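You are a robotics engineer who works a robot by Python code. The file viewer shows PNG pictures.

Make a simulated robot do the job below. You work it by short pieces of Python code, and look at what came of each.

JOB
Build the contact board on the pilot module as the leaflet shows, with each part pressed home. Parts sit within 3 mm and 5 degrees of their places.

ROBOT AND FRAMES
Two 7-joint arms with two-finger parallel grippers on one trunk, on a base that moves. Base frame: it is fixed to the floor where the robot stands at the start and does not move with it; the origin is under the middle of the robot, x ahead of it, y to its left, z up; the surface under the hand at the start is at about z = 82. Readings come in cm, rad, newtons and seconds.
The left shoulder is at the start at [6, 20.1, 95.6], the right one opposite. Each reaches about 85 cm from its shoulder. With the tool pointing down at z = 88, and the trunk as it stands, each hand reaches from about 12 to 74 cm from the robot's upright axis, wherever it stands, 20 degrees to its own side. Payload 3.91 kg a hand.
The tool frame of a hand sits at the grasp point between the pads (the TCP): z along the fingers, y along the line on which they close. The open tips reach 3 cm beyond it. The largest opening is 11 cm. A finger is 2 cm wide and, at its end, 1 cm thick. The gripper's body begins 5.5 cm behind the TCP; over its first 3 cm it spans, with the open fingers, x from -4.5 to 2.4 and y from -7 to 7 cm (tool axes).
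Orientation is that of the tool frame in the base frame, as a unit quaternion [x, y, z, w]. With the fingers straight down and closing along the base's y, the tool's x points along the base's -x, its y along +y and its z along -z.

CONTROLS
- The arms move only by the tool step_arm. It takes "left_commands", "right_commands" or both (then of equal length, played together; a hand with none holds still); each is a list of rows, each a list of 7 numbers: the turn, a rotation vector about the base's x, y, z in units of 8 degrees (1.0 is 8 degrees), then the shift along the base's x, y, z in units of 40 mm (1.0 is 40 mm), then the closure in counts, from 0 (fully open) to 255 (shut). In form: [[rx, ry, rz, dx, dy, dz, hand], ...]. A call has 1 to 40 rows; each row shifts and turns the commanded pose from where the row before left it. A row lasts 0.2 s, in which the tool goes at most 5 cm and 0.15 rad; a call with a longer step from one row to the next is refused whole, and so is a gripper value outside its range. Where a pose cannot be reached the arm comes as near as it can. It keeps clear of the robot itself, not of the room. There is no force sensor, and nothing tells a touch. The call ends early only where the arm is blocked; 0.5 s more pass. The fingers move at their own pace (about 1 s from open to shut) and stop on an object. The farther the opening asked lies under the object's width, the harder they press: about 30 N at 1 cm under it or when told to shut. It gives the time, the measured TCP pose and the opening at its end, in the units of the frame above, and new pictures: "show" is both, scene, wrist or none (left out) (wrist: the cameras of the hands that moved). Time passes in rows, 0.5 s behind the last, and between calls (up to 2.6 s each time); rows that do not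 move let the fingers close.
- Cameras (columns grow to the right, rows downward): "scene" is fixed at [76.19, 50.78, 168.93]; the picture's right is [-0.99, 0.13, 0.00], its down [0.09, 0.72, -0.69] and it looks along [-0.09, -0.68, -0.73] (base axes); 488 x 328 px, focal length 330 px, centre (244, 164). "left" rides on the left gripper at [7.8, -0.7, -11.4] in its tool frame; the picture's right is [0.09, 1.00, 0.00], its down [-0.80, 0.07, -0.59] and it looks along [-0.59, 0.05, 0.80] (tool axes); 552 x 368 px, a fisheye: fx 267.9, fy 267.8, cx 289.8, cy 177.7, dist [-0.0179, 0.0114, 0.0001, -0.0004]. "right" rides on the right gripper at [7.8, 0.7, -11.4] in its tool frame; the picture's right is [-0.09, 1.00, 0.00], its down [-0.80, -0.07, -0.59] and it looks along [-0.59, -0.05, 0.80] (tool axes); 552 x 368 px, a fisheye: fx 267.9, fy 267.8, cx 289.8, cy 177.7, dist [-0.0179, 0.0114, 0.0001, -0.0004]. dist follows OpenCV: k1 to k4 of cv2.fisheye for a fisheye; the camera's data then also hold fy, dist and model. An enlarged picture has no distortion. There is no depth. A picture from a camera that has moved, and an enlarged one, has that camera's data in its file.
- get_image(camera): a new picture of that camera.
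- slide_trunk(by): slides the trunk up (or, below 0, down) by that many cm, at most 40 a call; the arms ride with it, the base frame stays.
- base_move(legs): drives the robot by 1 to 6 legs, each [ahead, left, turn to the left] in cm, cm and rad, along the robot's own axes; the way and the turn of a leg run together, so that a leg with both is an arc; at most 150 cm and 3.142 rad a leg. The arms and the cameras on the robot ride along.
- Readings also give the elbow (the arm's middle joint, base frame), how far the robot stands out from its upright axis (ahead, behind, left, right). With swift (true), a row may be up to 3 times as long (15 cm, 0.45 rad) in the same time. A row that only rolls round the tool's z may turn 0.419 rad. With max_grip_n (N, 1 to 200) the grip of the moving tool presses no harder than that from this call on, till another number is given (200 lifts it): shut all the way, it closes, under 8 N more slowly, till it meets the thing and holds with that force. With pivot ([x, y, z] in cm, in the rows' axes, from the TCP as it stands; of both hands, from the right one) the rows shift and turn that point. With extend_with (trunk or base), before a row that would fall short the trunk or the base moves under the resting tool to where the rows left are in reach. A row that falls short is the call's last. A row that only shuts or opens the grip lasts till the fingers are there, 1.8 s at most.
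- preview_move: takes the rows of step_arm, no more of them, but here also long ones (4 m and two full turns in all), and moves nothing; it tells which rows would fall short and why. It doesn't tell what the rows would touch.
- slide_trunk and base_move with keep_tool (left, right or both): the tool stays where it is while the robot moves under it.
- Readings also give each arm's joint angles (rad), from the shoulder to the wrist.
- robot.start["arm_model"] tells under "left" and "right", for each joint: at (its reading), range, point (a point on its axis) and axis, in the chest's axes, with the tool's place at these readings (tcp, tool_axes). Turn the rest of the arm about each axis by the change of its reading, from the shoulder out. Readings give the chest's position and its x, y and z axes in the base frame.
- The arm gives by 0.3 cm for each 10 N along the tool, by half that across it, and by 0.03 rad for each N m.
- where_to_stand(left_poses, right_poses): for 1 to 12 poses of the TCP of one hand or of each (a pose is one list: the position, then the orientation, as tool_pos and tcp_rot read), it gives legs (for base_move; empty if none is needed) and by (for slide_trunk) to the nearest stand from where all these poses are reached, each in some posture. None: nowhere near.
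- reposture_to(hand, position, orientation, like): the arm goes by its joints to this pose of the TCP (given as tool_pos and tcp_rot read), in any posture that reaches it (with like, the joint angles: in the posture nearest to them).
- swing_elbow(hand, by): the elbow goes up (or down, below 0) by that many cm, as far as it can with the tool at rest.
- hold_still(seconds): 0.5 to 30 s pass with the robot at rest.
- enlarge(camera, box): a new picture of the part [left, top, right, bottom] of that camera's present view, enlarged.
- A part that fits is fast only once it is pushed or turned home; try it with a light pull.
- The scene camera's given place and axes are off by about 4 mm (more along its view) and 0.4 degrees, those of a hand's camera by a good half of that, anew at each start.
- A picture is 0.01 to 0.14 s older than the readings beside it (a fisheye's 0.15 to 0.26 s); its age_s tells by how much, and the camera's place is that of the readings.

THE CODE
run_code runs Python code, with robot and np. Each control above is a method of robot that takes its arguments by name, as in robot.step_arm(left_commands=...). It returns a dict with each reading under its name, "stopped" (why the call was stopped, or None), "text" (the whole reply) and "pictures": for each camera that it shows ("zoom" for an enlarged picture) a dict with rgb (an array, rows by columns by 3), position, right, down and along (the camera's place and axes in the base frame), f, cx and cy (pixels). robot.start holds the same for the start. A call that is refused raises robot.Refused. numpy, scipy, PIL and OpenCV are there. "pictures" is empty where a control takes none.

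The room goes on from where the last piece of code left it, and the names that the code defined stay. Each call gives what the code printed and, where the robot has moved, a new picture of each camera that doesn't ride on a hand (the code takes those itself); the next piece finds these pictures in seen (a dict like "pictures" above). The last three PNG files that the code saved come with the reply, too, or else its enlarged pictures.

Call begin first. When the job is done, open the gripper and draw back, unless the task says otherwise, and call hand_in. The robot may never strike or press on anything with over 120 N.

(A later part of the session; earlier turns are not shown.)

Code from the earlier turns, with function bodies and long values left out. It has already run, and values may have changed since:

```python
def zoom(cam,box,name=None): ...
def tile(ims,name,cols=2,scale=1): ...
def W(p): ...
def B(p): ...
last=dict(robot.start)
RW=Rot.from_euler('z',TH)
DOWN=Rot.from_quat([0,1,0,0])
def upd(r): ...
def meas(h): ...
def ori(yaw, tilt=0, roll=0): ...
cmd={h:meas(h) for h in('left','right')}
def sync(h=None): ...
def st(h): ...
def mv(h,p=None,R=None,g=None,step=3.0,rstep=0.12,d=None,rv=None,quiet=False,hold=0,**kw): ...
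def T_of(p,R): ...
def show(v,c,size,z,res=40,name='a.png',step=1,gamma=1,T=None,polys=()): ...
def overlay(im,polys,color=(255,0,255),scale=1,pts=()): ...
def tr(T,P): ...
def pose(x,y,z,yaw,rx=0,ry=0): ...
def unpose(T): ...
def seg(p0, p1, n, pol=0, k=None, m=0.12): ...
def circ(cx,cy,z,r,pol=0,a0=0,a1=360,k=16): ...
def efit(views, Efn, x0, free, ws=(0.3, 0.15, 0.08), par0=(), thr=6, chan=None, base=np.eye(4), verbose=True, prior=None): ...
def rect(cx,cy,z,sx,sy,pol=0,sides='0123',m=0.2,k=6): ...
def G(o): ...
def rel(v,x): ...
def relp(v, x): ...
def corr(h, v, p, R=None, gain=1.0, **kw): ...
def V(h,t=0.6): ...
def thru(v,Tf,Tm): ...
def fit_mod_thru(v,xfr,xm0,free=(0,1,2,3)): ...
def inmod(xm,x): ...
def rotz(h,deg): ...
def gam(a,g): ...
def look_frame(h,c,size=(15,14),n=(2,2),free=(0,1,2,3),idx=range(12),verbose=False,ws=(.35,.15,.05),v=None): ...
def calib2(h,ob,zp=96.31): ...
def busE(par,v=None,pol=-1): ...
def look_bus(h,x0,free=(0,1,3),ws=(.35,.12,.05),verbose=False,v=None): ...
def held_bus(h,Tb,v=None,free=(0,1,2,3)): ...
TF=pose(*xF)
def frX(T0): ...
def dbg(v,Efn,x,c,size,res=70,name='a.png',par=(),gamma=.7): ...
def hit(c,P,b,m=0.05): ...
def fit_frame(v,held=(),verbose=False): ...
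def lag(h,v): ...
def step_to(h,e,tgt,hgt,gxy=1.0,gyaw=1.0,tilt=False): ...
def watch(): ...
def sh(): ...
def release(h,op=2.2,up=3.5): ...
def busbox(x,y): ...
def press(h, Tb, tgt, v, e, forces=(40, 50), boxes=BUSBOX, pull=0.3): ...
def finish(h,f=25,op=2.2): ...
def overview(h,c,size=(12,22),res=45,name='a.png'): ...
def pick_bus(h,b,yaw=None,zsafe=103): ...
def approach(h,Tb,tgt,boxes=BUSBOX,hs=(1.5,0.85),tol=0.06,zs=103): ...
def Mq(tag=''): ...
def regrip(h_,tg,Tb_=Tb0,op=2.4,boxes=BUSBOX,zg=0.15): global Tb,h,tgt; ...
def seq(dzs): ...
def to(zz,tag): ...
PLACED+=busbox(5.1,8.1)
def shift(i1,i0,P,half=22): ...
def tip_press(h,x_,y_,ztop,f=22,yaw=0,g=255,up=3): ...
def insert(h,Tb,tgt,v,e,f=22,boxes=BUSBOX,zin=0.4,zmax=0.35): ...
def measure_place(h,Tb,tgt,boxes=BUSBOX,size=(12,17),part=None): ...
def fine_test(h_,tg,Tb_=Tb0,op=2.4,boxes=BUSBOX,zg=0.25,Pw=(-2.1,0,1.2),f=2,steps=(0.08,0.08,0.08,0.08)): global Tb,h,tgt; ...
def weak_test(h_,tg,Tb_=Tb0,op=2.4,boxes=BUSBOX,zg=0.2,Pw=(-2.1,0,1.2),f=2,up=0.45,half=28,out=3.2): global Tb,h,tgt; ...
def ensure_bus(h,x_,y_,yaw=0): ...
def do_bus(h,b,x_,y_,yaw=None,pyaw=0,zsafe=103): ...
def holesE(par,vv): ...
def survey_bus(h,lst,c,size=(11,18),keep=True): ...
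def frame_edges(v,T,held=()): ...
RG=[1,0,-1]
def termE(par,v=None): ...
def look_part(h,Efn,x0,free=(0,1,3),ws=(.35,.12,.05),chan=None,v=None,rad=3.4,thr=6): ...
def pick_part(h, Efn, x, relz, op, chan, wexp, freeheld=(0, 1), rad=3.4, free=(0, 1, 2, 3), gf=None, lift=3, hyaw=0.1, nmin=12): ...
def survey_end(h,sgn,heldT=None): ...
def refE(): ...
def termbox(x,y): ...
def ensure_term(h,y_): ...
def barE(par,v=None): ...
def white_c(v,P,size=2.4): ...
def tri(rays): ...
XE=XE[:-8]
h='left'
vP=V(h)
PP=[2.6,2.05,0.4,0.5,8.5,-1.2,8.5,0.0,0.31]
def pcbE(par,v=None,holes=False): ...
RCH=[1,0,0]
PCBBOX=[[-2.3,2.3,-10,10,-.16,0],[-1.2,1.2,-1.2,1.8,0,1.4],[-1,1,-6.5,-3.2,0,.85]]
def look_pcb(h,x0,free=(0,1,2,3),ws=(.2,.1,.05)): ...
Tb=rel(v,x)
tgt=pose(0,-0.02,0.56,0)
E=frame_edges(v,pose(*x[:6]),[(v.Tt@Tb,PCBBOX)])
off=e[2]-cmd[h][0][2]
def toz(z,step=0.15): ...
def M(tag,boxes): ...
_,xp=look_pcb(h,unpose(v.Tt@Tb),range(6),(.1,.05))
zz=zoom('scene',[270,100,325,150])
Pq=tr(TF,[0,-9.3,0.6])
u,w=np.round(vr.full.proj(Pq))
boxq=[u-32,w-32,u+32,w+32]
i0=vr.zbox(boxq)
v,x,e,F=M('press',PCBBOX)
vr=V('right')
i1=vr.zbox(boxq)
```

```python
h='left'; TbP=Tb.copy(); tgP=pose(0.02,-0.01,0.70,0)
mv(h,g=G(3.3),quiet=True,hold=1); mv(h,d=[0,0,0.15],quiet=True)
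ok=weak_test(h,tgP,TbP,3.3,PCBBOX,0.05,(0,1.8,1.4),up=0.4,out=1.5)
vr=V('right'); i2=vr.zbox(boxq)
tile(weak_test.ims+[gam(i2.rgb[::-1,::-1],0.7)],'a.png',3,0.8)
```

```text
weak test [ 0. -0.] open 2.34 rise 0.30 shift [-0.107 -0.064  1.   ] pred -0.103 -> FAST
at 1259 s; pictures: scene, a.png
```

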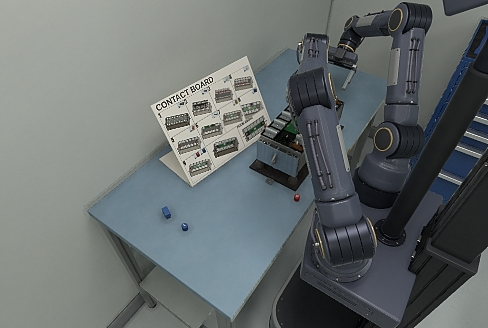

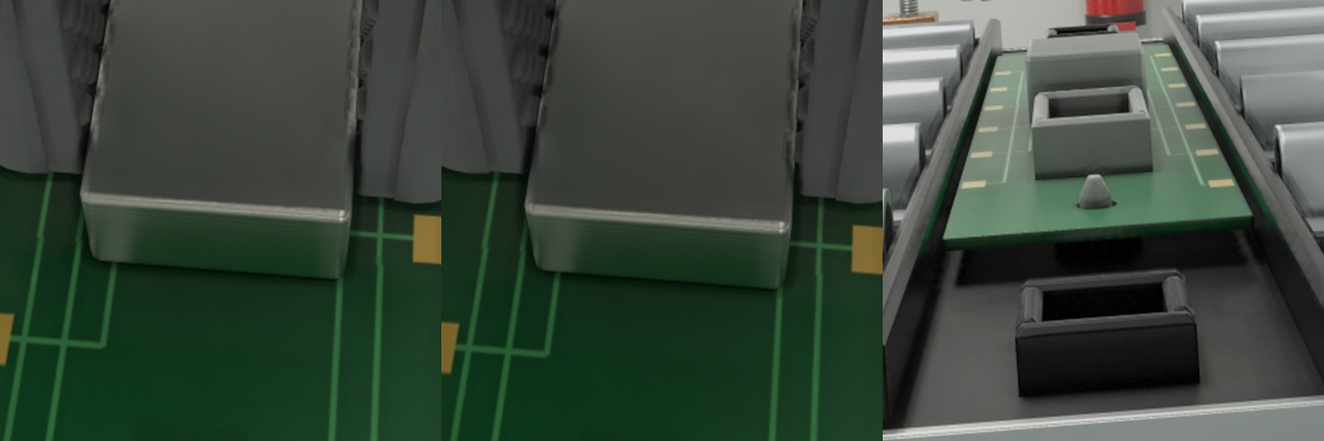

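```python
PLACED+=[[-2.3,2.3,-10,10,-.1,.7],[-1.2,1.2,-1.2,1.8,0,2.1],[-1,1,-6.5,-3.2,0,1.55]]
mv('right',[57,-28,108],ori(60,-10),quiet=True); mv('right',[56,-24,114],ori(0),g=G(3),quiet=True)
mv('left',d=[0,0,3],quiet=True); mv('left',[58,30,112],ori(0),quiet=True); mv('left',[60,45,114],quiet=True)
r=upd(robot.base_move(legs=[[-10,-16,0.007]])); sync(); print(W(last['chest position']))
r=upd(robot.slide_trunk(by=-7)); sync(); print(W(last['chest position'])); st('left'); st('right')
h='left'; mv(h,[47,12,104],ori(0,0),g=0)
vy=V(h); vy.cover((45,9),(8,38),83.5,(1,4)); show(vy,(46,9),(12,38),84.3,40,'a.png',1);
```

```text
[ 10.155   7.344 102.54 ]
[10.249  7.495 95.82 ]
left pos [ 49.79  28.77 106.99] yaw 0.23 zax [ 0.     0.004 -1.   ] open 3.29 err [0. 0. 0.] rerr [0. 0. 0.] q [-0.454, 0.122, -0.19, 1.56, -0.318, 1.555, 0.284]
right pos [ 46.27 -39.66 107.2 ] yaw 0.27 zax [ 0.006 -0.004 -1.   ] open 3.02 err [0. 0. 0.] rerr [0. 0. 0.] q [0.192, 0.075, -0.284, 1.321, -0.29, 1.574, -0.504]
left pos [ 47.09  12.21 104.  ] yaw -0.13 zax [-0.001 -0.003 -1.   ] open 10.97 err [0.09 0.21 0.  ] rerr [-0.15  0.07 -0.13] q [-0.688, 0.3, -0.024, 1.618, -0.267, 1.447, 0.723]
at 1275 s; pictures: scene, a.png
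```

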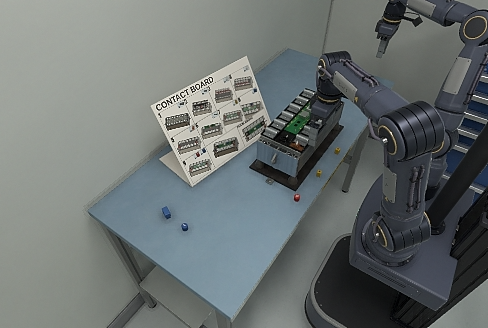

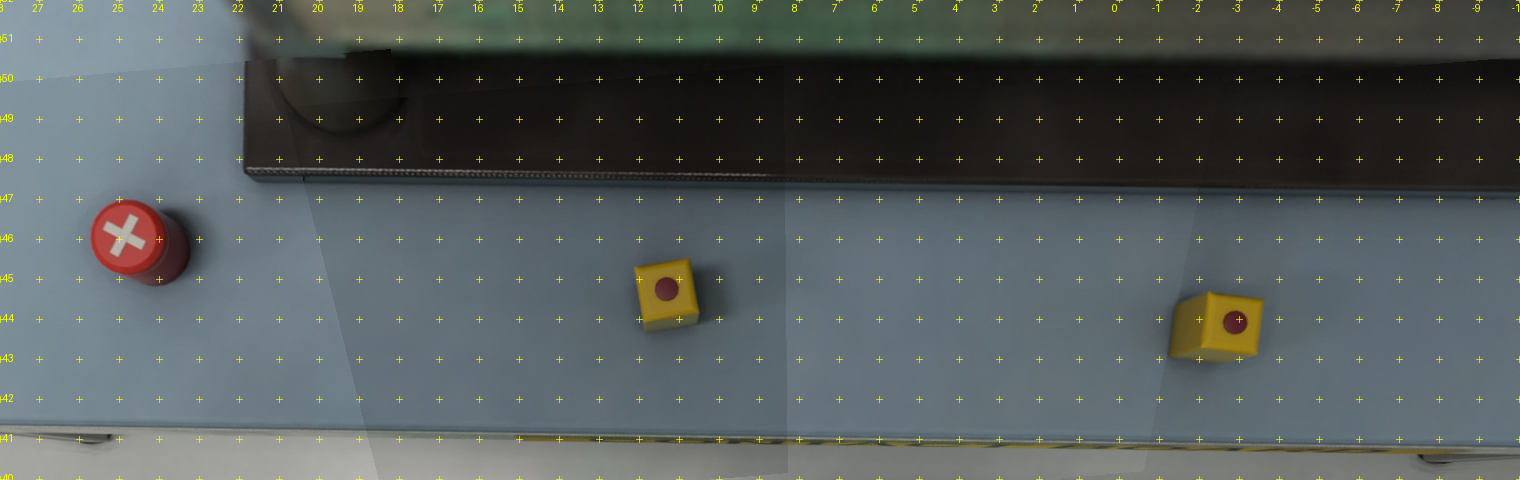

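```python
def restage(h,P,yaw,w,dest,t=20,gf=12,zt=85.75,zm=83.6,dyaw=0,zs=104):
    R=ori(yaw,-t); f=np.array([np.cos(np.radians(yaw)),np.sin(np.radians(yaw)),0]); zax=R.apply([0,0,1])
    G0=np.array([P[0],P[1],zt])-f*(zt-zm)*np.tan(np.radians(t))
    mv(h,[G0[0]-4,G0[1],zs],R,g=G(w+1.8),quiet=True); mv(h,G0-zax*6,quiet=True,step=2); v=V(h)
    corr(h,v,G0-zax*2.6,R,step=1); v=V(h); v.zat([P[0],P[1],83.3],45)
    box=[[[P[0],P[1],82.35],[P[0],P[1],84.4]]]
    i0=overlay(v.zs[0],box)[::-1,::-1]
    corr(h,v,G0,step=0.7); v=V(h); i1=v.zat([P[0],P[1],83.3],45).rgb[::-1,::-1]
    mv(h,g=G(w+0.45),quiet=True); mv(h,g=255,quiet=True,hold=6,max_grip_n=gf); v=V(h); z1=v.Tt[2,3]; print('grip',last[h+'_opening'],v.Tt[:3,3]-G0)
    assert abs(last[h+'_opening']-w)<.25
    mv(h,d=[-1,0,3],step=1,quiet=True); mv(h,[G0[0]-4,G0[1],97],quiet=True,step=2)
    if dest[1]>0: mv(h,[42,max(34,G0[1]),97],quiet=True)
    R2=ori(dyaw,-t); mv(h,[dest[0],dest[1],92],R2,quiet=True); mv(h,[dest[0],dest[1],z1+0.8],quiet=True,step=1.2)
    v=V(h); corr(h,v,[dest[0],dest[1],z1+0.3],R2,step=0.25); v=V(h); corr(h,v,[dest[0],dest[1],z1-0.08],step=0.15)
    mv(h,g=G(w+1.6),quiet=True,hold=4); mv(h,d=[-1,0,4],step=1,quiet=True,max_grip_n=200)
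    v=V(h); i2=v.zat([dest[0]+.8,dest[1],83.3],40).rgb[::-1,::-1]
    return [i0,i1,i2]
ims=restage('left',[44.7,11.33],9,1.4,[56,38]); tile(ims,'a.png',3,0.75)
```

```text
grip 1.33 [ 0.007 -0.141  0.051]
at 1303 s; pictures: scene, a.png
```

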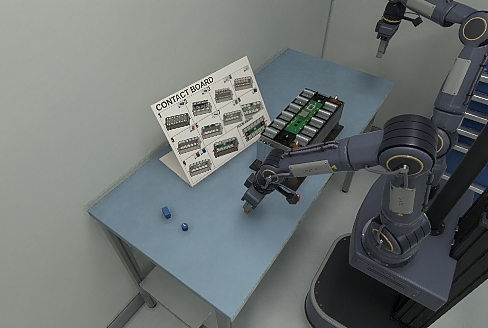

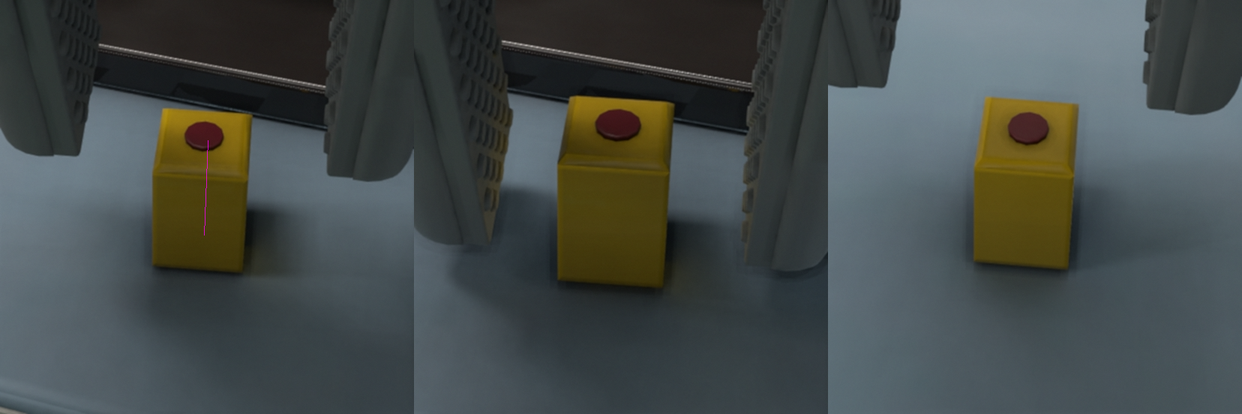

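```python
def up(h,z=104): mv(h,[cmd[h][0][0],cmd[h][0][1],max(z,cmd[h][0][2])],quiet=True)
up('left'); ims=restage('left',[43.9,-2.8],-7.5,1.4,[52,45])
up('left'); ims+=restage('left',[46.07,24.8],-20,1.87,[48,54],t=22,zm=83.5)
tile(ims,'a.png',3,0.6)
```

```text
grip 1.31 [-0.08   0.185  0.091]
grip 1.84 [ 0.107 -0.01  -0.009]
at 1362 s; pictures: scene, a.png
```

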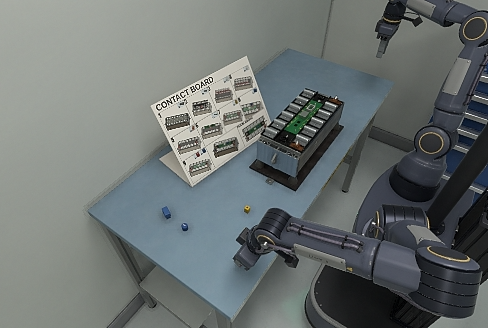

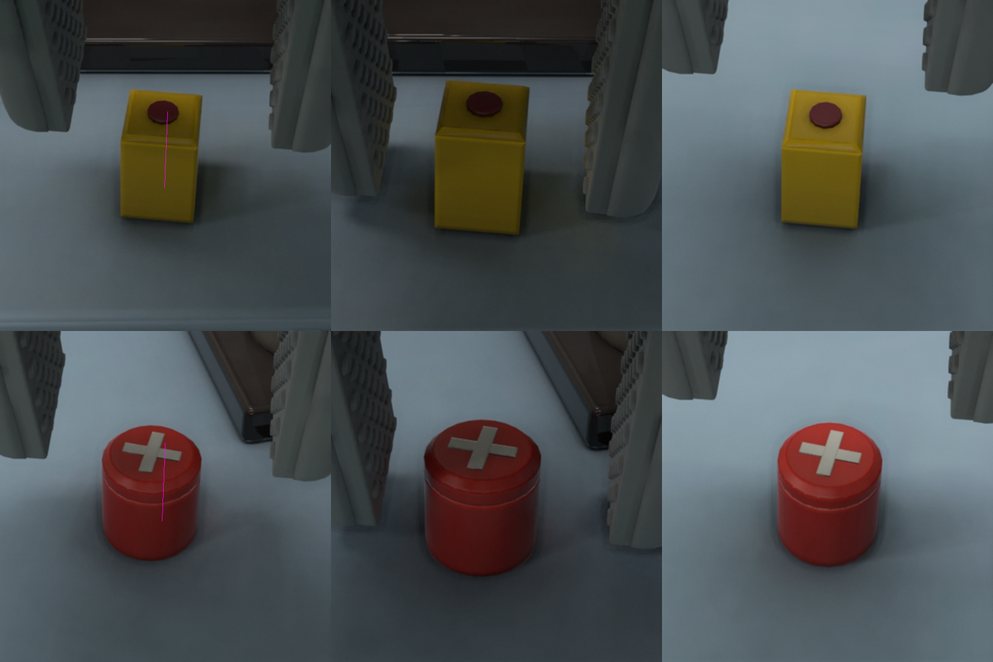

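```python
h='left'; up(h,100); mv(h,[52,45,104],ori(0),g=0); print(W(last['left_elbow']))
mv(h,tr(TF,[5.5,11,8.5]),ori(-0.8),quiet=True)
v=V(h); v.cover(tr(TF,[1,8,0]),(12,18),96.5,(2,3)); x=fit_frame(v,[],True); T=pose(*x[:6])
xp=efit([v],pcbE,[0,0,0.68,0],[0,1,2,3],ws=(.2,.1,.05),chan=RCH,base=T); print(tr(np.linalg.inv(T),v.Tc()[:3,3]))
gs=[]; SV={}
for s in(1,-1):
    mv(h,tr(TF,[6.3,14.2*s+0.68,8.0]),quiet=True)
    v=V(h); v.cover(tr(TF,[1.5,10*s,0]),(11,13),96.5,(2,2)); v.zat(tr(TF,[0,14.2*s,0.5]),30); x=fit_frame(v,[],True); T=pose(*x[:6]); SV[s]=(v,T)
    print(tr(np.linalg.inv(T),v.Tc()[:3,3])); gs.append(show(v,(0,13.6*s),(3.4,4.6),0,150,None,0.5,0.5,T))
efit([v],pcbE,[0,0,0.68,0],[0,1,2,3],ws=(.2,.1,.05),chan=RCH,base=T)
tile(gs,'a.png'); print(W(last['left_elbow']))
```

```text
left pos [ 51.85  44.89 104.26] yaw 0.27 zax [ 0.005  0.004 -1.   ] open 10.95 err [-0.15 -0.11  0.26] rerr [ 0.23 -0.28  0.27] q [-1.991, -0.37, -1.787, 1.422, -0.714, 1.677, 0.136]
[ 20.732  49.097 121.29 ]
fit [57.064  2.132 96.466 -0.841  0.     0.   ] n 72/100 med 0.010 in 0.94
fit [ 0.027 -0.012  0.751  0.213  0.     0.   ] n 64/104 med 0.004 in 1.00
[-10.376  33.904  19.3  ]
fit [57.175  2.035 96.449 -0.815  0.     0.   ] n 55/77 med 0.010 in 0.95
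[-9.613 37.846 18.857]
fit [57.328  2.204 96.477 -0.398  0.     0.   ] n 30/91 med 0.010 in 0.87
[-9.418 35.036 18.78 ]
fit [-0.089 -0.068  0.774 -0.252  0.     0.   ] n 54/104 med 0.003 in 1.00
[ 29.541  52.384 114.33 ]
at 1370 s; pictures: scene, a.png
```

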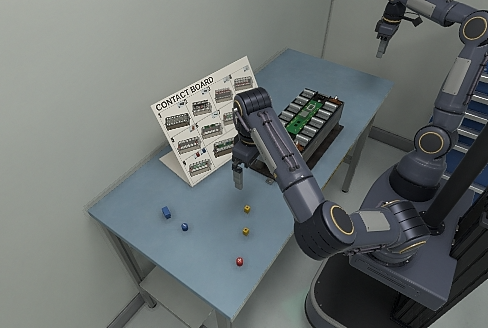

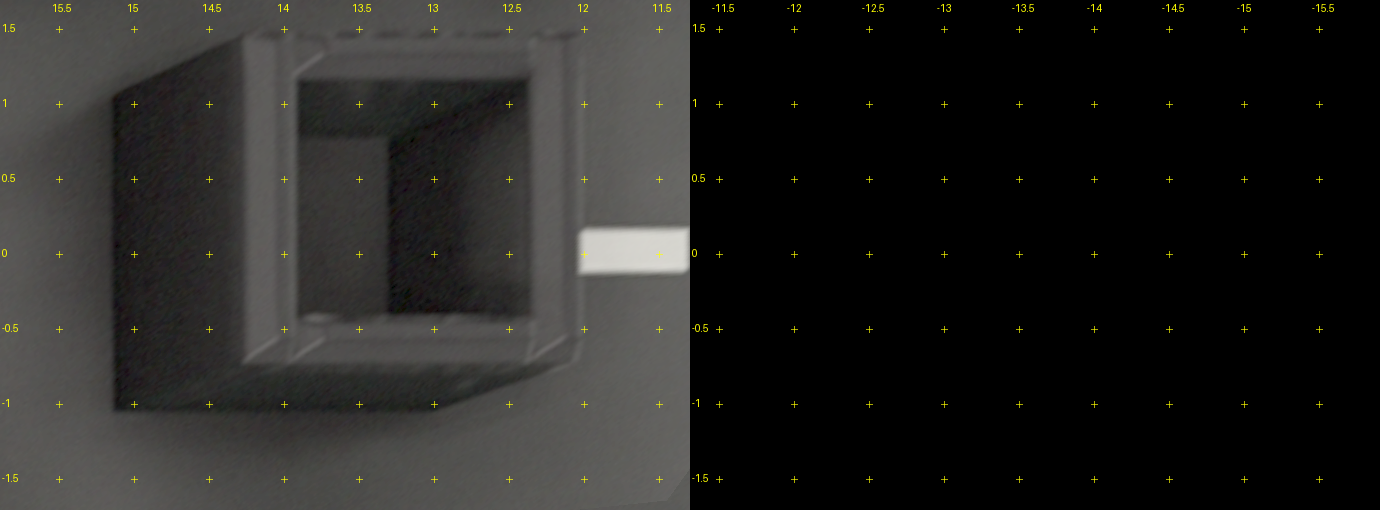

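```python
st('left'); sync('left')
r=robot.preview_move(left_commands=[[0,0,0]+list(map(float,B([0,-3,0])/4))+[0]]*8); print(r['text'][:900])
def repost(h,p,R,like):
    r=upd(robot.reposture_to(hand=h,position=[float(a) for a in B(p)],orientation=[float(a) for a in (RW*R).as_quat()],like=like)); sync(h); st(h); return r
r=repost('left',[54,42,106],ori(0),[0.0,0.35,0.0,1.3,-0.33,1.5,0.0]); print(W(last['left_elbow']))
_mv=mv
def mv(h,*a,**kw):
    r=_mv(h,*a,**kw); e=np.linalg.norm(meas(h)[0]-cmd[h][0])
    if e>2.2 or r.get('stopped'):
        print(r['text'][:700]); sync(h); raise Exception('fell short by %.1f'%e)
    return r
```

```text
left pos [ 55.86  37.96 104.  ] yaw 0.63 zax [ 0.011 -0.006 -1.   ] open 10.95 err [-7.35 49.33 -0.31] rerr [-0.38 -0.63  1.44] q [-2.253, -0.691, -1.555, 1.391, -1.007, 1.887, 0.513]
left hand would fall short: row 1, 2, 3, 4, 5, 6, 7, 8 (row 1: joint 1 at its end (1 is at the shoulder); short by 2.7 cm and 0.0 rad; another posture of the arm reaches the last pose; with extend_with the robot looks for a place from which the rows are in reach)
left pos [ 54.19  42.15 106.  ] yaw -0.09 zax [-0.002 -0.001 -1.   ] open 10.95 err [0. 0. 0.] rerr [0. 0. 0.] q [-0.019, 0.206, -0.115, 1.335, -0.326, 1.567, -0.101]
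[ 22.857  39.082 126.87 ]
at 1374 s; pictures: scene
```

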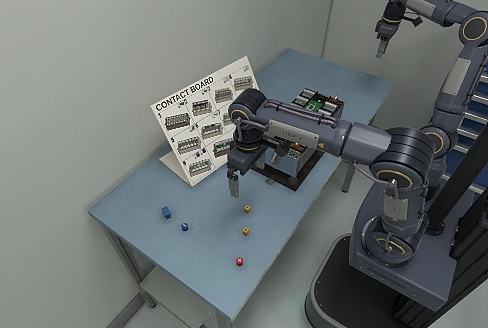

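```python
mv(h,tr(TF,[3.5,6,9.5]),ori(-0.8),quiet=True)
v=V(h); v.cover(tr(TF,[0.5,4,0]),(14,24),96.5,(2,3)); x=fit_frame(v,[],True); T=pose(*x[:6])
xp=efit([v],pcbE,[0,0,0.68,0],[0,1,2,3],ws=(.2,.1,.05),chan=RCH,base=T); print(tr(np.linalg.inv(T),v.Tc()[:3,3]))
gs=[]; SV={}
for s in(1,-1):
    mv(h,tr(TF,[6.0,14.1*s+0.68,8.0]),quiet=True)
    v=V(h); v.cover(tr(TF,[1.5,10*s,0]),(11,13),96.5,(2,2)); v.zat(tr(TF,[0,14.2*s,0.5]),30); x=fit_frame(v,[],True); T=pose(*x[:6]); SV[s]=(v,T)
    print(tr(np.linalg.inv(T),v.Tc()[:3,3])); gs.append(show(v,(0,13.4*s),(3.4,4.6),0,150,None,0.5,0.5,T))
    efit([v],pcbE,[0,0,0.68,0],[0,1,2,3],ws=(.2,.1,.05),chan=RCH,base=T)
tile(gs,'a.png'); st(h)
```

```text
fit [57.125  2.07  96.351 -0.94   0.     0.   ] n 145/204 med 0.010 in 0.88
fit [ 0.015 -0.008  0.747  0.14   0.     0.   ] n 104/104 med 0.000 in 1.00
[-4.262  5.151 20.896]
fit [57.246  2.022 96.311 -0.803  0.     0.   ] n 60/177 med 0.007 in 1.00
[-1.862 14.072 19.249]
fit [-0.009  0.01   0.769  0.012  0.     0.   ] n 40/104 med 0.001 in 1.00
time_s: 1382.2
left_tool_pos: [42.39, -46.84, 104.36]
left_tcp_rot: [0.359, 0.933, -0.001, 0.0]
left_opening: 10.95
left_joint angles: [-0.735, 1.274, 0.087, 0.103, -0.365, 1.986, 0.648]
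left_elbow: [37.14, -18.5, 112.37]
left hand out of reach, approached as far as the arm can: row 9 (row 9: joint 4, 6 at its end (1 is at the shoulder); short by 1.6 cm and 0.0 rad)
right_tool_pos: [8.17, -60.53, 107.16]
right_tcp_rot: [0.353, 0.936, -0.002, 0.002]
right_opening: 3.02
right_joint angles: [0.19, 0.073, -0.283, 1.314, -0.291, 1.583, -0.503]
right_elbow: [-2.45, -30.66, 127.0]
left joints allow a turn about the tool's z of: [3.665, -2.269]
trunk travel left (down, up): [-39.9, 19.1]
robot x, y,
Traceback (most recent call last):
  File "code101", line 7, in <module>
    mv(h,tr(TF,[6.0,14.1*s+0.68,8.0]),quiet=True)
    ~~^^^^^^^^^^^^^^^^^^^^^^^^^^^^^^^^^^^^^^^^^^^
  File "code100", line 11, in mv
    print(r['text'][:700]); sync(h); raise Exception('fell short by %.1f'%e)
                                     ^^^^^^^^^^^^^^^^^^^^^^^^^^^^^^^^^^^^^^^
Exception: fell short by 4.4
at 1382 s; pictures: scene, 3583_zoom.png, 3584_zoom.png, 3585_zoom.png
```

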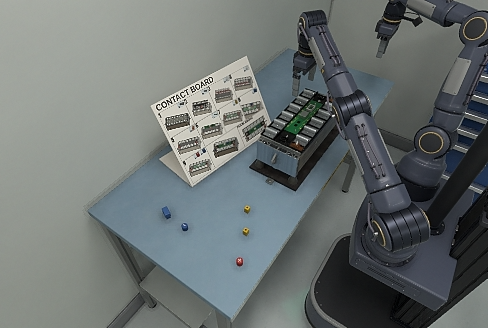

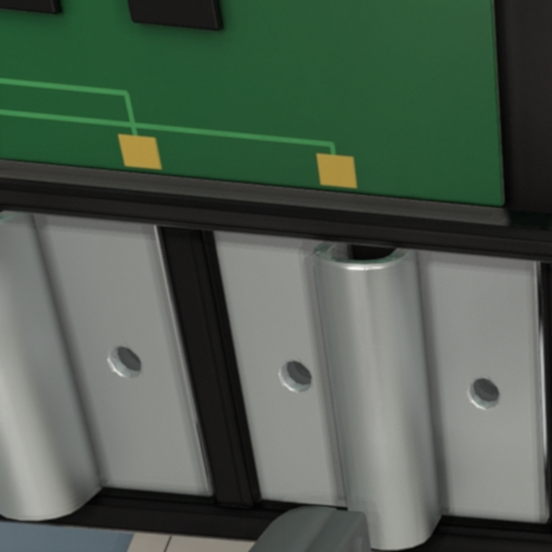

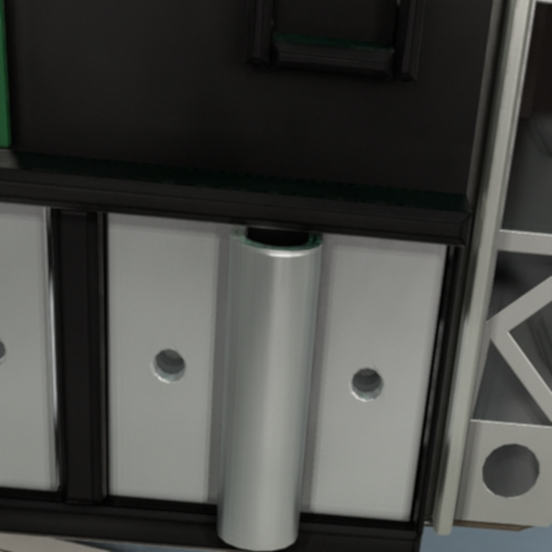

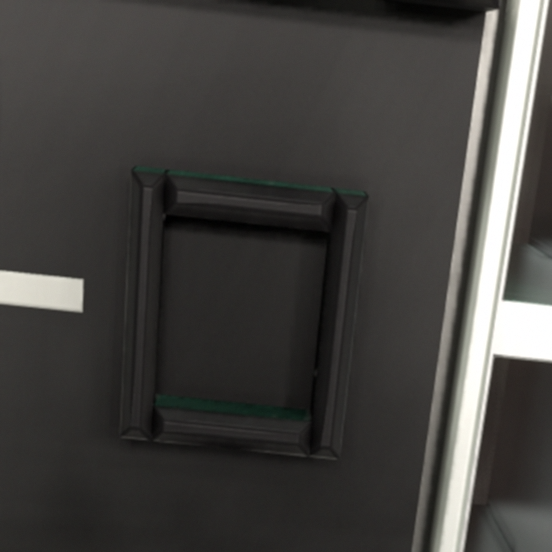

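```python
mv(h,[54,2,106],ori(-0.8),quiet=True)
r=upd(robot.base_move(legs=[[7,0,0]])); sync(); print(W(last['chest position']))
s=-1; mv(h,tr(TF,[5.5,14.1*s+0.68,8.0]),ori(-0.8),quiet=True)
v=V(h); v.cover(tr(TF,[1.5,10*s,0]),(11,13),96.5,(2,2)); v.zat(tr(TF,[0,14.2*s,0.5]),30); x=fit_frame(v,[],True); T=pose(*x[:6]); SV[s]=(v,T)
print(tr(np.linalg.inv(T),v.Tc()[:3,3])); gs.append(show(v,(0,13.4*s),(3.4,4.6),0,150,None,0.5,0.5,T))
efit([v],pcbE,[0,0,0.68,0],[0,1,2,3],ws=(.2,.1,.05),chan=RCH,base=T)
tile(gs,'a.png'); st(h)
```

```text
[17.068  7.33  95.4  ]
fit [57.136  2.296 96.173 -0.799  0.     0.   ] n 75/175 med 0.008 in 0.97
[ -2.313 -14.182  19.345]
fit [ 0.021 -0.003  0.756 -0.042  0.     0.   ] n 40/104 med 0.002 in 1.00
left pos [ 62.25 -11.25 104.19] yaw -0.96 zax [-0.001  0.002 -1.   ] open 10.95 err [-0.16  0.02 -0.12] rerr [ 0.11  0.04 -0.16] q [-0.836, 1.073, 0.136, 0.564, -0.339, 1.782, 0.873]
at 1387 s; pictures: scene, a.png
```

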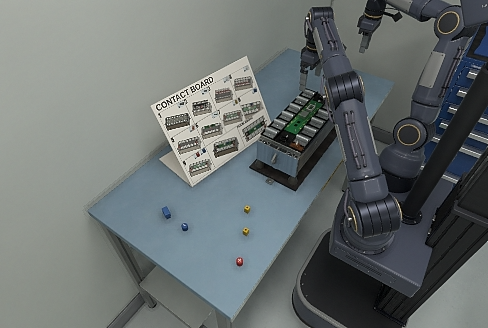

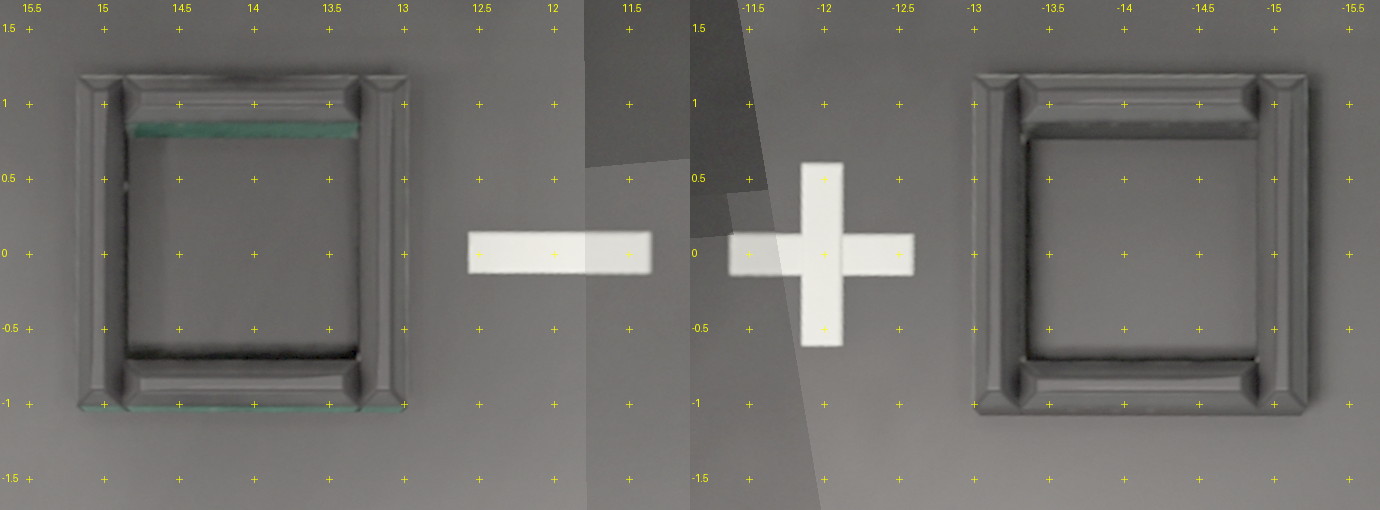

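```python
TPCB=pose(0.01,0,0.755,0.05)
XE+=[np.r_[tr(TPCB,r[:3]),r[3:]] for r in pcbE(())]
PLACED[-3]=[-2.3,2.3,-10,10,-.1,.5]
mv(h,[57,20,106],g=G(3.2),quiet=True); mv(h,[56.8,38,104],ori(0),quiet=True); mv(h,[56.8,38,89.5],quiet=True)
v1=V(h); v1.zat([56.8,38,83.5],32)
mv(h,R=ori(-160),quiet=True); v2=V(h); v2.zat([56.8,38,83.5],32); mv(h,R=ori(0),quiet=True)
def dotE(par,v=None): return circ(0,0,0,par[0] if len(par) else 0.29,+1,k=20)
GCH=[0,1,0]
xa=efit([v1],dotE,[56.8,38,84.5,0],[0,1,6],par0=[.3],ws=(.4,.15,.05),chan=GCH); xb=efit([v2],dotE,[56.8,38,84.5,0],[0,1,6],par0=[.3],ws=(.4,.15,.05),chan=GCH)
P=tri([(vv.Tc()[:3,3],(xx[:3]-vv.Tc()[:3,3])/np.linalg.norm(xx[:3]-vv.Tc()[:3,3])) for vv,xx in((v1,xa),(v2,xb))]); print(P)
xa=efit([v1],dotE,[P[0],P[1],P[2],0],[0,1,6],par0=[.3],ws=(.15,.05),chan=GCH); print(tr(np.linalg.inv(pose(*xa[:6])),v1.Tc()[:3,3]))
tile([show(v1,(-0.3,0),(3.4,2.6),0,160,None,0.5,0.8,pose(*xa[:4])),show(v1,(0.4,0),(3.4,2.6),82.33-xa[2],160,None,0.5,0.8,pose(*xa[:4]))],'a.png')
```

```text
fit [57.013 38.123 84.5    0.     0.     0.     0.298] n 20/20 med 0.001 in 1.00
fit [56.924 38.034 84.5    0.     0.     0.     0.298] n 20/20 med 0.000 in 1.00
[56.965 38.089 84.617]
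fit [56.955 38.117 84.617  0.     0.     0.     0.296] n 20/20 med 0.000 in 1.00
[-7.972 -0.554 16.125]
at 1405 s; pictures: scene, a.png
```

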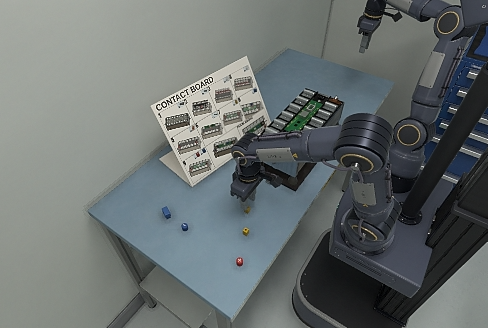

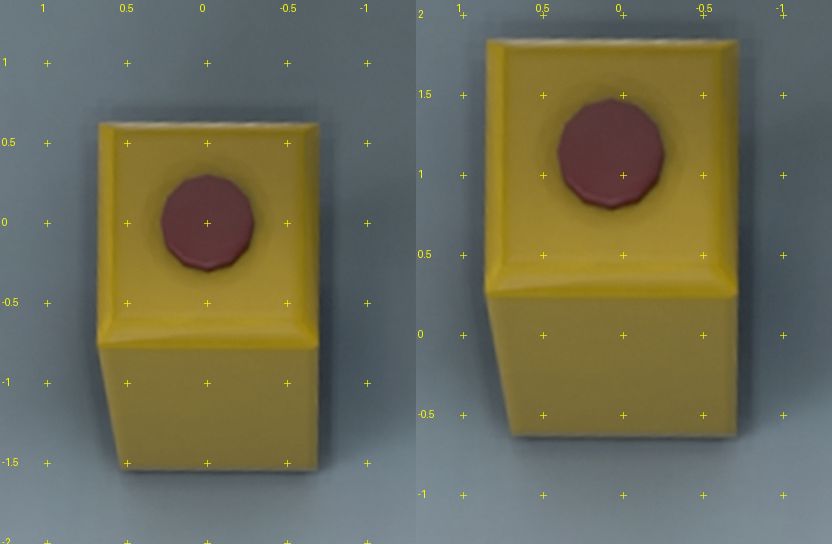

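```python
def yelE(par,v=None):
    E=circ(0,0,2.1,0.296,+1,k=12)+seg([-.7,-.7,0],[-.7,.7,0],[-1,0,0],-1,8,.15)+seg([.7,-.7,1.95],[.7,.7,1.95],[1,0,0],-1,8,.15)
    for s in(1,-1): E+=seg([-.7,s*.7,1.95],[.7,s*.7,1.95],[0,s,0],-1,8,.15)
    return E
YBOX=[[-.7,.7,-.7,.7,0,2.1]]
Tb=pick_part(h,yelE,np.array([56.96,38.1,82.45,0,0,0]),3.92,2.6,RG,1.4,rad=2.6,free=(0,1,3))
tgt=pose(0,14.08,0,0)
v,x,e=approach(h,Tb,tgt,YBOX,hs=(1.7,1.05),tol=0.045)
E=frame_edges(v,pose(*x[:6]),[(v.Tt@Tb,YBOX)]); g1=dbg(v,lambda p,v:E,x,(-2.5,11),(12,12),50,None)
v.zat(tr(TF,[0,14.1,1]),25)
tile([g1,show(v,(0,14.1),(4,4),0.8,150,None,0.5,0.6,pose(*x[:6]))],'a.png')
```

```text
seen [57.02  38.053 82.45  -0.242] [44. 44.  0.  1.]
pre [56.967 38.112 82.45  -0.208] [-0.034 -0.051 -3.879 -0.129 -0.21   0.343]
held 1.29 [-0.06   0.017 -3.879  0.1  ] [28.    44.     0.002  1.   ]
h 1.7 e [-0.032 -0.031  1.705 -0.126 -0.003  0.111] frame [57.12   2.108 96.423 -0.841] [141.   268.     0.01   0.97] lag 0.10
h 1.05 e [ 0.027  0.04   1.061 -0.12  -0.004  0.174] frame [57.111  2.138 96.393 -0.828] [142.   265.     0.01   0.95] lag -0.02
at 1424 s; pictures: scene, a.png
```

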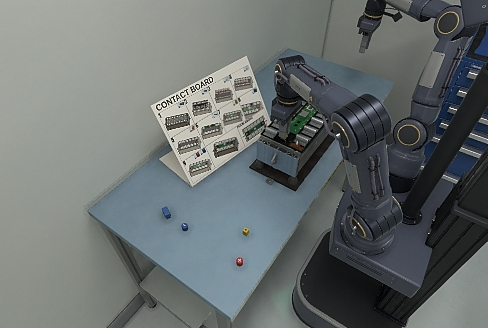

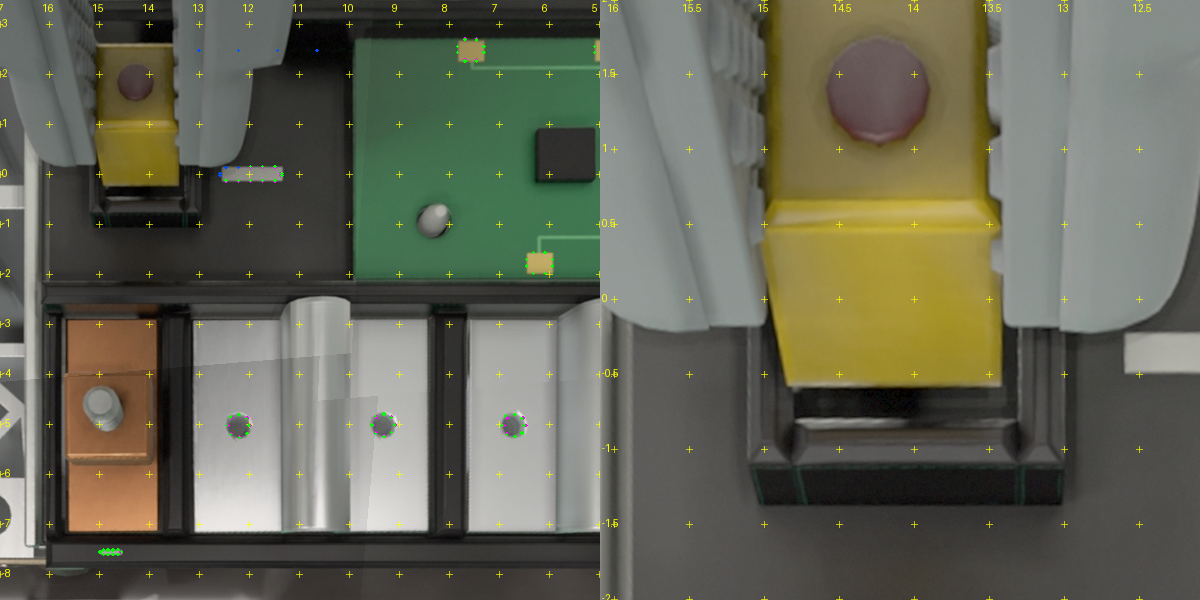

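```python
def steps(zs,boxes,fmax=12):
    for z in zs:
        toz(z); v,x,e,F=M(z,boxes)
        if F>fmax: break
    return v,x,e,F
step_to(h,e,tgt,e[2],gxy=.7); off=e[2]-cmd[h][0][2]
v,x,e,F=steps((0.7,0.5,0.3,0.1,-0.1,-0.3,-0.5),YBOX,16)
v.zat(tr(TF,[0,14.1,1]),25); show(v,(0,14.1),(4,4),0.8,110,'a.png',0.5,0.6,pose(*x[:6]));
```

```text
0.7 e [ 0.018  0.062  0.744 -0.169 -0.262  0.15 ] F 1 141
   0.5 e [ 0.05   0.041  0.468 -0.153 -0.222  0.143] F -1 143
   0.3 e [ 0.019  0.049  0.298 -0.146 -0.258  0.216] F -0 140
   0.1 e [-0.005 -0.034  0.146 -0.126 -0.363  0.022] F 2 129
   -0.1 e [-0.001 -0.029  0.144 -0.156 -0.44   0.123] F 8 128
   -0.3 e [-0.003 -0.033  0.144 -0.137 -0.335 -0.021] F 15 129
   -0.5 e [-0.006 -0.032  0.152 -0.123 -0.262 -0.11 ] F 22 129
at 1434 s; pictures: scene, a.png
```

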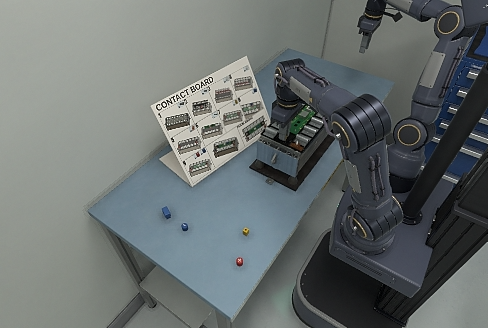

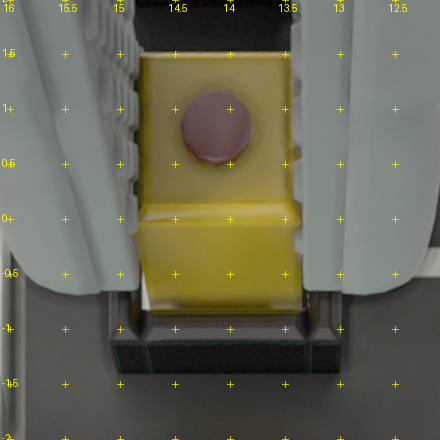

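```python
toz(-0.7); v,x,e,F=M('press',YBOX); toz(e[2]-0.1)
TbY=T_of([0,0,0],DOWN)@pose(0.0,0.02,-3.9,0.1)
def ensure(h,tg,Tb_,op,boxes,Pw,ztop,zg=0.15,yaw=0,up_=0.4,fs=(34,40,46),half=28):
    for k in range(len(fs)+1):
        if weak_test(h,tg,Tb_,op,boxes,zg,Pw,up=up_,half=half): return True
        if k<len(fs): tip_press(h,tg[0,3],tg[1,3],ztop,fs[k],yaw,up=0.8)
    raise Exception('loose')
mv(h,g=G(2.6),quiet=True,hold=1); mv(h,d=[0,0,0.15],quiet=True); PLACED.append([-.7,.7,13.4,14.8,0,2.15])
ensure(h,pose(0,14.08,0.1,0),TbY,2.6,YBOX,(-0.3,0,2.1),2.2,zg=0.1); ims=list(weak_test.ims)
up(h,105); mv(h,[52.9,45,104],ori(0),g=G(3.2),quiet=True); mv(h,[52.9,45,89.5],quiet=True)
Tb=pick_part(h,yelE,np.array([52.9,45.1,82.45,0,0,0]),3.92,2.6,RG,1.4,rad=2.6,free=(0,1,3))
tgt=pose(0,-14.11,0,0)
v,x,e=approach(h,Tb,tgt,YBOX,hs=(1.7,1.05),tol=0.045,zs=104.5)
v.zat(tr(TF,[0,-14.1,1]),25)
tile(ims+[show(v,(0,-14.1),(4,4),0.8,138,None,0.5,0.6,pose(*x[:6]))],'a.png',3,0.8)
```

```text
press e [-0.004 -0.031  0.148 -0.097 -0.149 -0.096] F 28 129
weak test [ 0.  14.1] open 1.36 rise 0.38 shift [-0.23  0.    0.99] pred -0.234 -> FAST
seen [52.71  45.115 82.45   0.258] [44.    44.     0.005  1.   ]
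pre [52.781 45.139 82.45   0.223] [-0.02  -0.026 -3.901 -0.111  0.171 -0.199]
held 1.29 [-0.047  0.033 -3.901  0.1  ] [28.    44.     0.001  1.   ]
h 1.7 e [-0.079 -0.053  1.601 -0.116 -0.12  -0.041] frame [57.212  2.289 96.265 -0.775] [135.   261.     0.01   0.96] lag 0.05
h 1.05 e [-0.004 -0.03   0.93  -0.153 -0.165 -0.051] frame [57.201  2.22  96.241 -0.792] [134.   261.     0.01   0.96] lag -0.09
at 1474 s; pictures: scene, a.png
```

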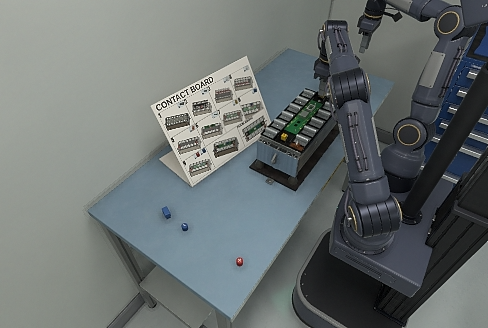

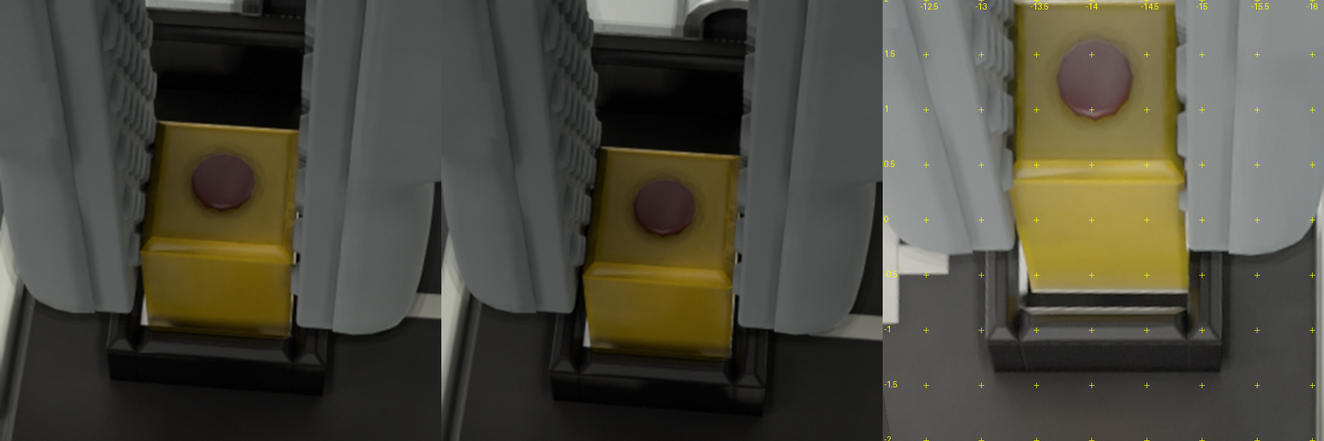

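```python
step_to(h,e,tgt,e[2],gxy=.7); off=e[2]-cmd[h][0][2]
v,x,e,F=steps((0.65,0.35,0.0),YBOX,12); assert e[2]<0.3
toz(e[2]-0.85); v,x,e,F=M('press',YBOX); toz(e[2]-0.1)
mv(h,g=G(2.6),quiet=True,hold=1); mv(h,d=[0,0,0.15],quiet=True); PLACED.append([-.7,.7,-14.8,-13.4,0,2.15])
ensure(h,pose(0,-14.11,0.1,0),TbY,2.6,YBOX,(-0.3,0,2.1),2.2,zg=0.1)
up(h,105)
# look into the board's socket
mv(h,tr(TF,[6.0,-4.85+0.68,8.0]),ori(-0.8),g=0,quiet=True)
v=V(h); v.cover(tr(TF,[2,-4.85,0]),(10,16),96.5,(2,2)); v.zat(tr(TF,[0,-4.85,1]),36); x=fit_frame(v,[],True); T=pose(*x[:6]); print(tr(np.linalg.inv(T),v.Tc()[:3,3]))
g1=show(v,(0,-4.85),(3.4,4.6),0.755,130,None,0.5,0.9,T)
mv(h,[60,20,106],g=G(4),quiet=True); mv(h,[66,48,102],ori(-25),quiet=True); mv(h,[77.4,53.6,94],quiet=True); mv(h,[77.4,53.6,90.5],quiet=True)
v1=V(h); v1.zat([77.4,53.6,83.5],42)
mv(h,R=ori(65),quiet=True); v2=V(h); v2.zat([77.4,53.6,83.5],42)
mv(h,R=ori(-115),rv=np.array([0,0,-np.pi]),quiet=True); v3=V(h); v3.zat([77.4,53.6,83.5],42)
tile([g1]+[gam(vv.zs[0].rgb[::-1,::-1],0.7) for vv in(v1,v2,v3)],'a.png',2)
```

```text
0.65 e [ 0.002 -0.024  0.682 -0.123  0.053  0.187] F 1 131
   0.35 e [ 0.002 -0.037  0.431 -0.118  0.033  0.202] F 3 134
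   0.0 e [-0.062  0.041  0.269 -0.163  0.126  0.237] F 9 130
   press e [-0.055  0.026  0.257 -0.19  -0.146  0.15 ] F 28 128
weak test [  0.  -14.1] open 1.39 rise 0.36 shift [-0.184  0.     0.99 ] pred -0.176 -> FAST
fit [57.108  2.137 96.366 -0.823  0.     0.   ] n 161/302 med 0.008 in 0.97
[-1.836 -4.602 19.406]
at 1516 s; pictures: scene, a.png
```

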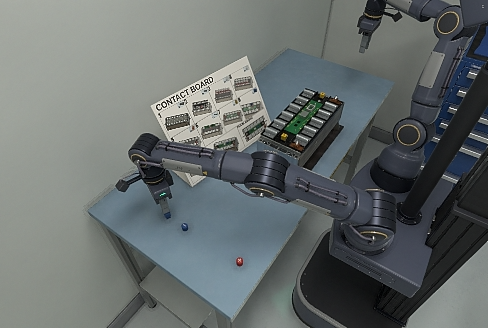

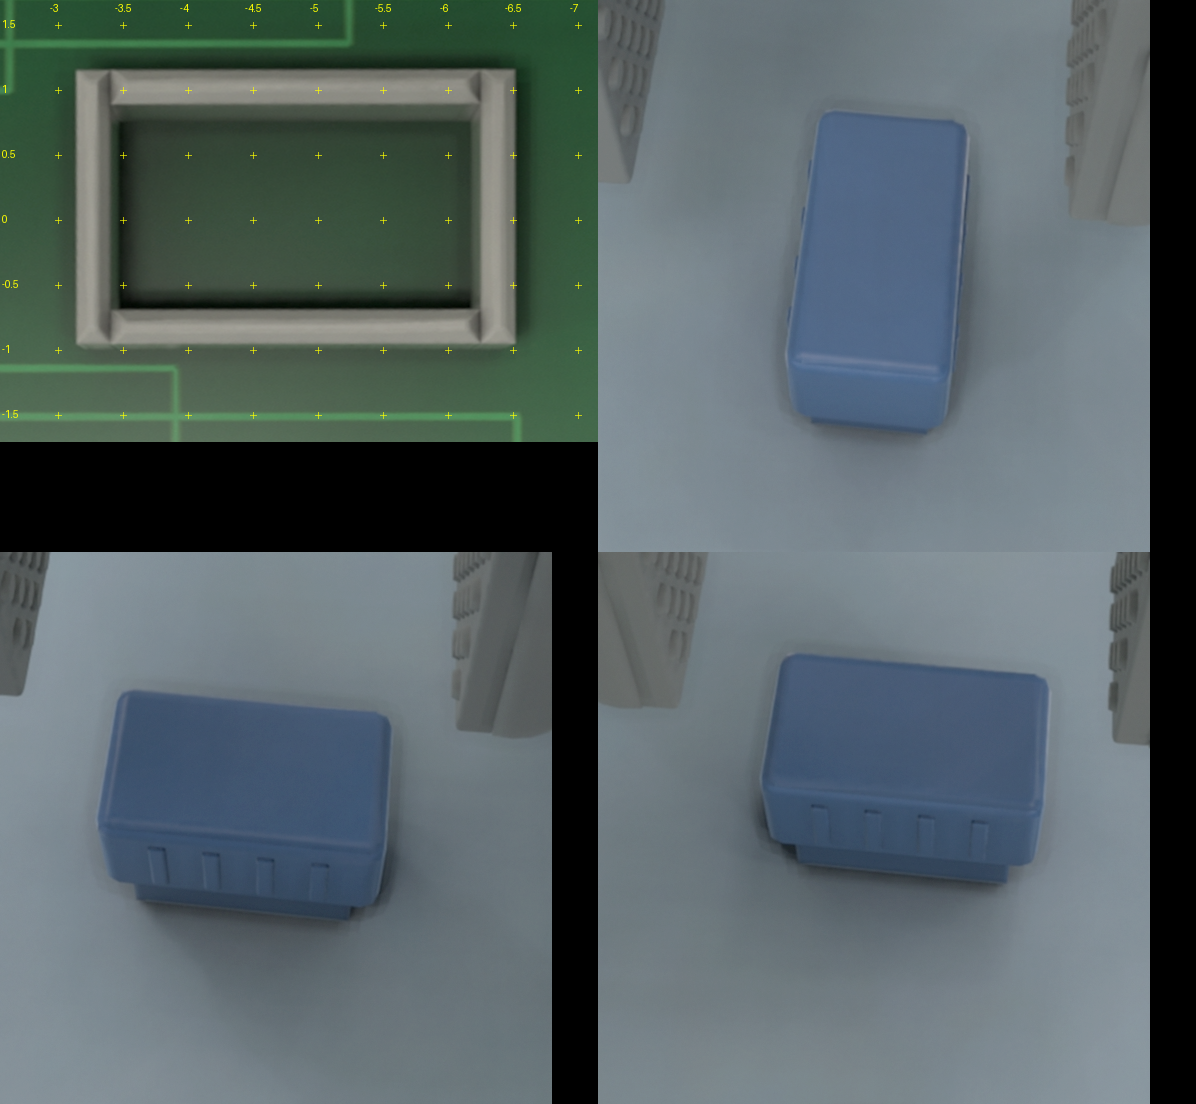

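```python
QP=[1.8,3.2,2.5,1.4,2.6]
def plugE(T0):
    def f(par,v):
        sx,sy,H,fx,fy=par if len(par) else QP; c=tr(np.linalg.inv(T0),v.Tc()[:3,3]); E=[]
        for sd,vis in(('0',c[0]>0.5),('2',c[0]<-0.5),('1',c[1]>1.3),('3',c[1]<-1.3)):
            far=(sd=='0' and c[0]<1.5) or (sd=='2' and c[0]>-1.5) or (sd=='1' and c[1]<1.8) or (sd=='3' and c[1]>-1.8)
            if far: E+=rect(0,0,H,sx,sy,-1,sd,k=8,m=.3)
            elif np.hypot(c[0],c[1])>5: E+=rect(0,0,0,fx,fy,-1,sd,k=8,m=.2)
        return E
    return f
BCH=[-1,0,1]
for vv,(u_,w_) in((v2,(245,775-552)),(v3,(905-598,735-552))): pass
P=tri([vv.zs[0].ray(551-u_,551-w_) for vv,(u_,w_) in((v1,(880-598,238)),(v2,(245,770-552)),(v3,(905-598,728-552)))]); print(P)
T0=pose(P[0],P[1],82.42,-115); QP[2]=P[2]-82.42-0.1
xq=efit([v1,v2,v3],plugE(T0),unpose(T0),[0,1,3,6,7,8,9,10],par0=QP,ws=(.3,.15,.08),chan=BCH,thr=3)
Tq=pose(*xq[:6]); sx,sy,H,fx,fy=xq[6:]
def boxl(T,sx,sy,z): return tr(T,[[sx/2,sy/2,z],[-sx/2,sy/2,z],[-sx/2,-sy/2,z],[sx/2,-sy/2,z],[sx/2,sy/2,z]])
tile([overlay(vv.zs[0],[boxl(Tq,sx,sy,H),(boxl(Tq,fx,fy,0),(255,255,0))])[::-1,::-1] for vv in(v1,v2,v3)],'a.png',3,0.85)
```

```text
[76.979 53.546 85.097]
fit [  76.999   53.498   82.42  -116.111    0.       0.       1.979    3.207    2.401    1.289    2.648] n 88/96 med 0.004 in 0.81
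at 1516 s; pictures: a.png
```

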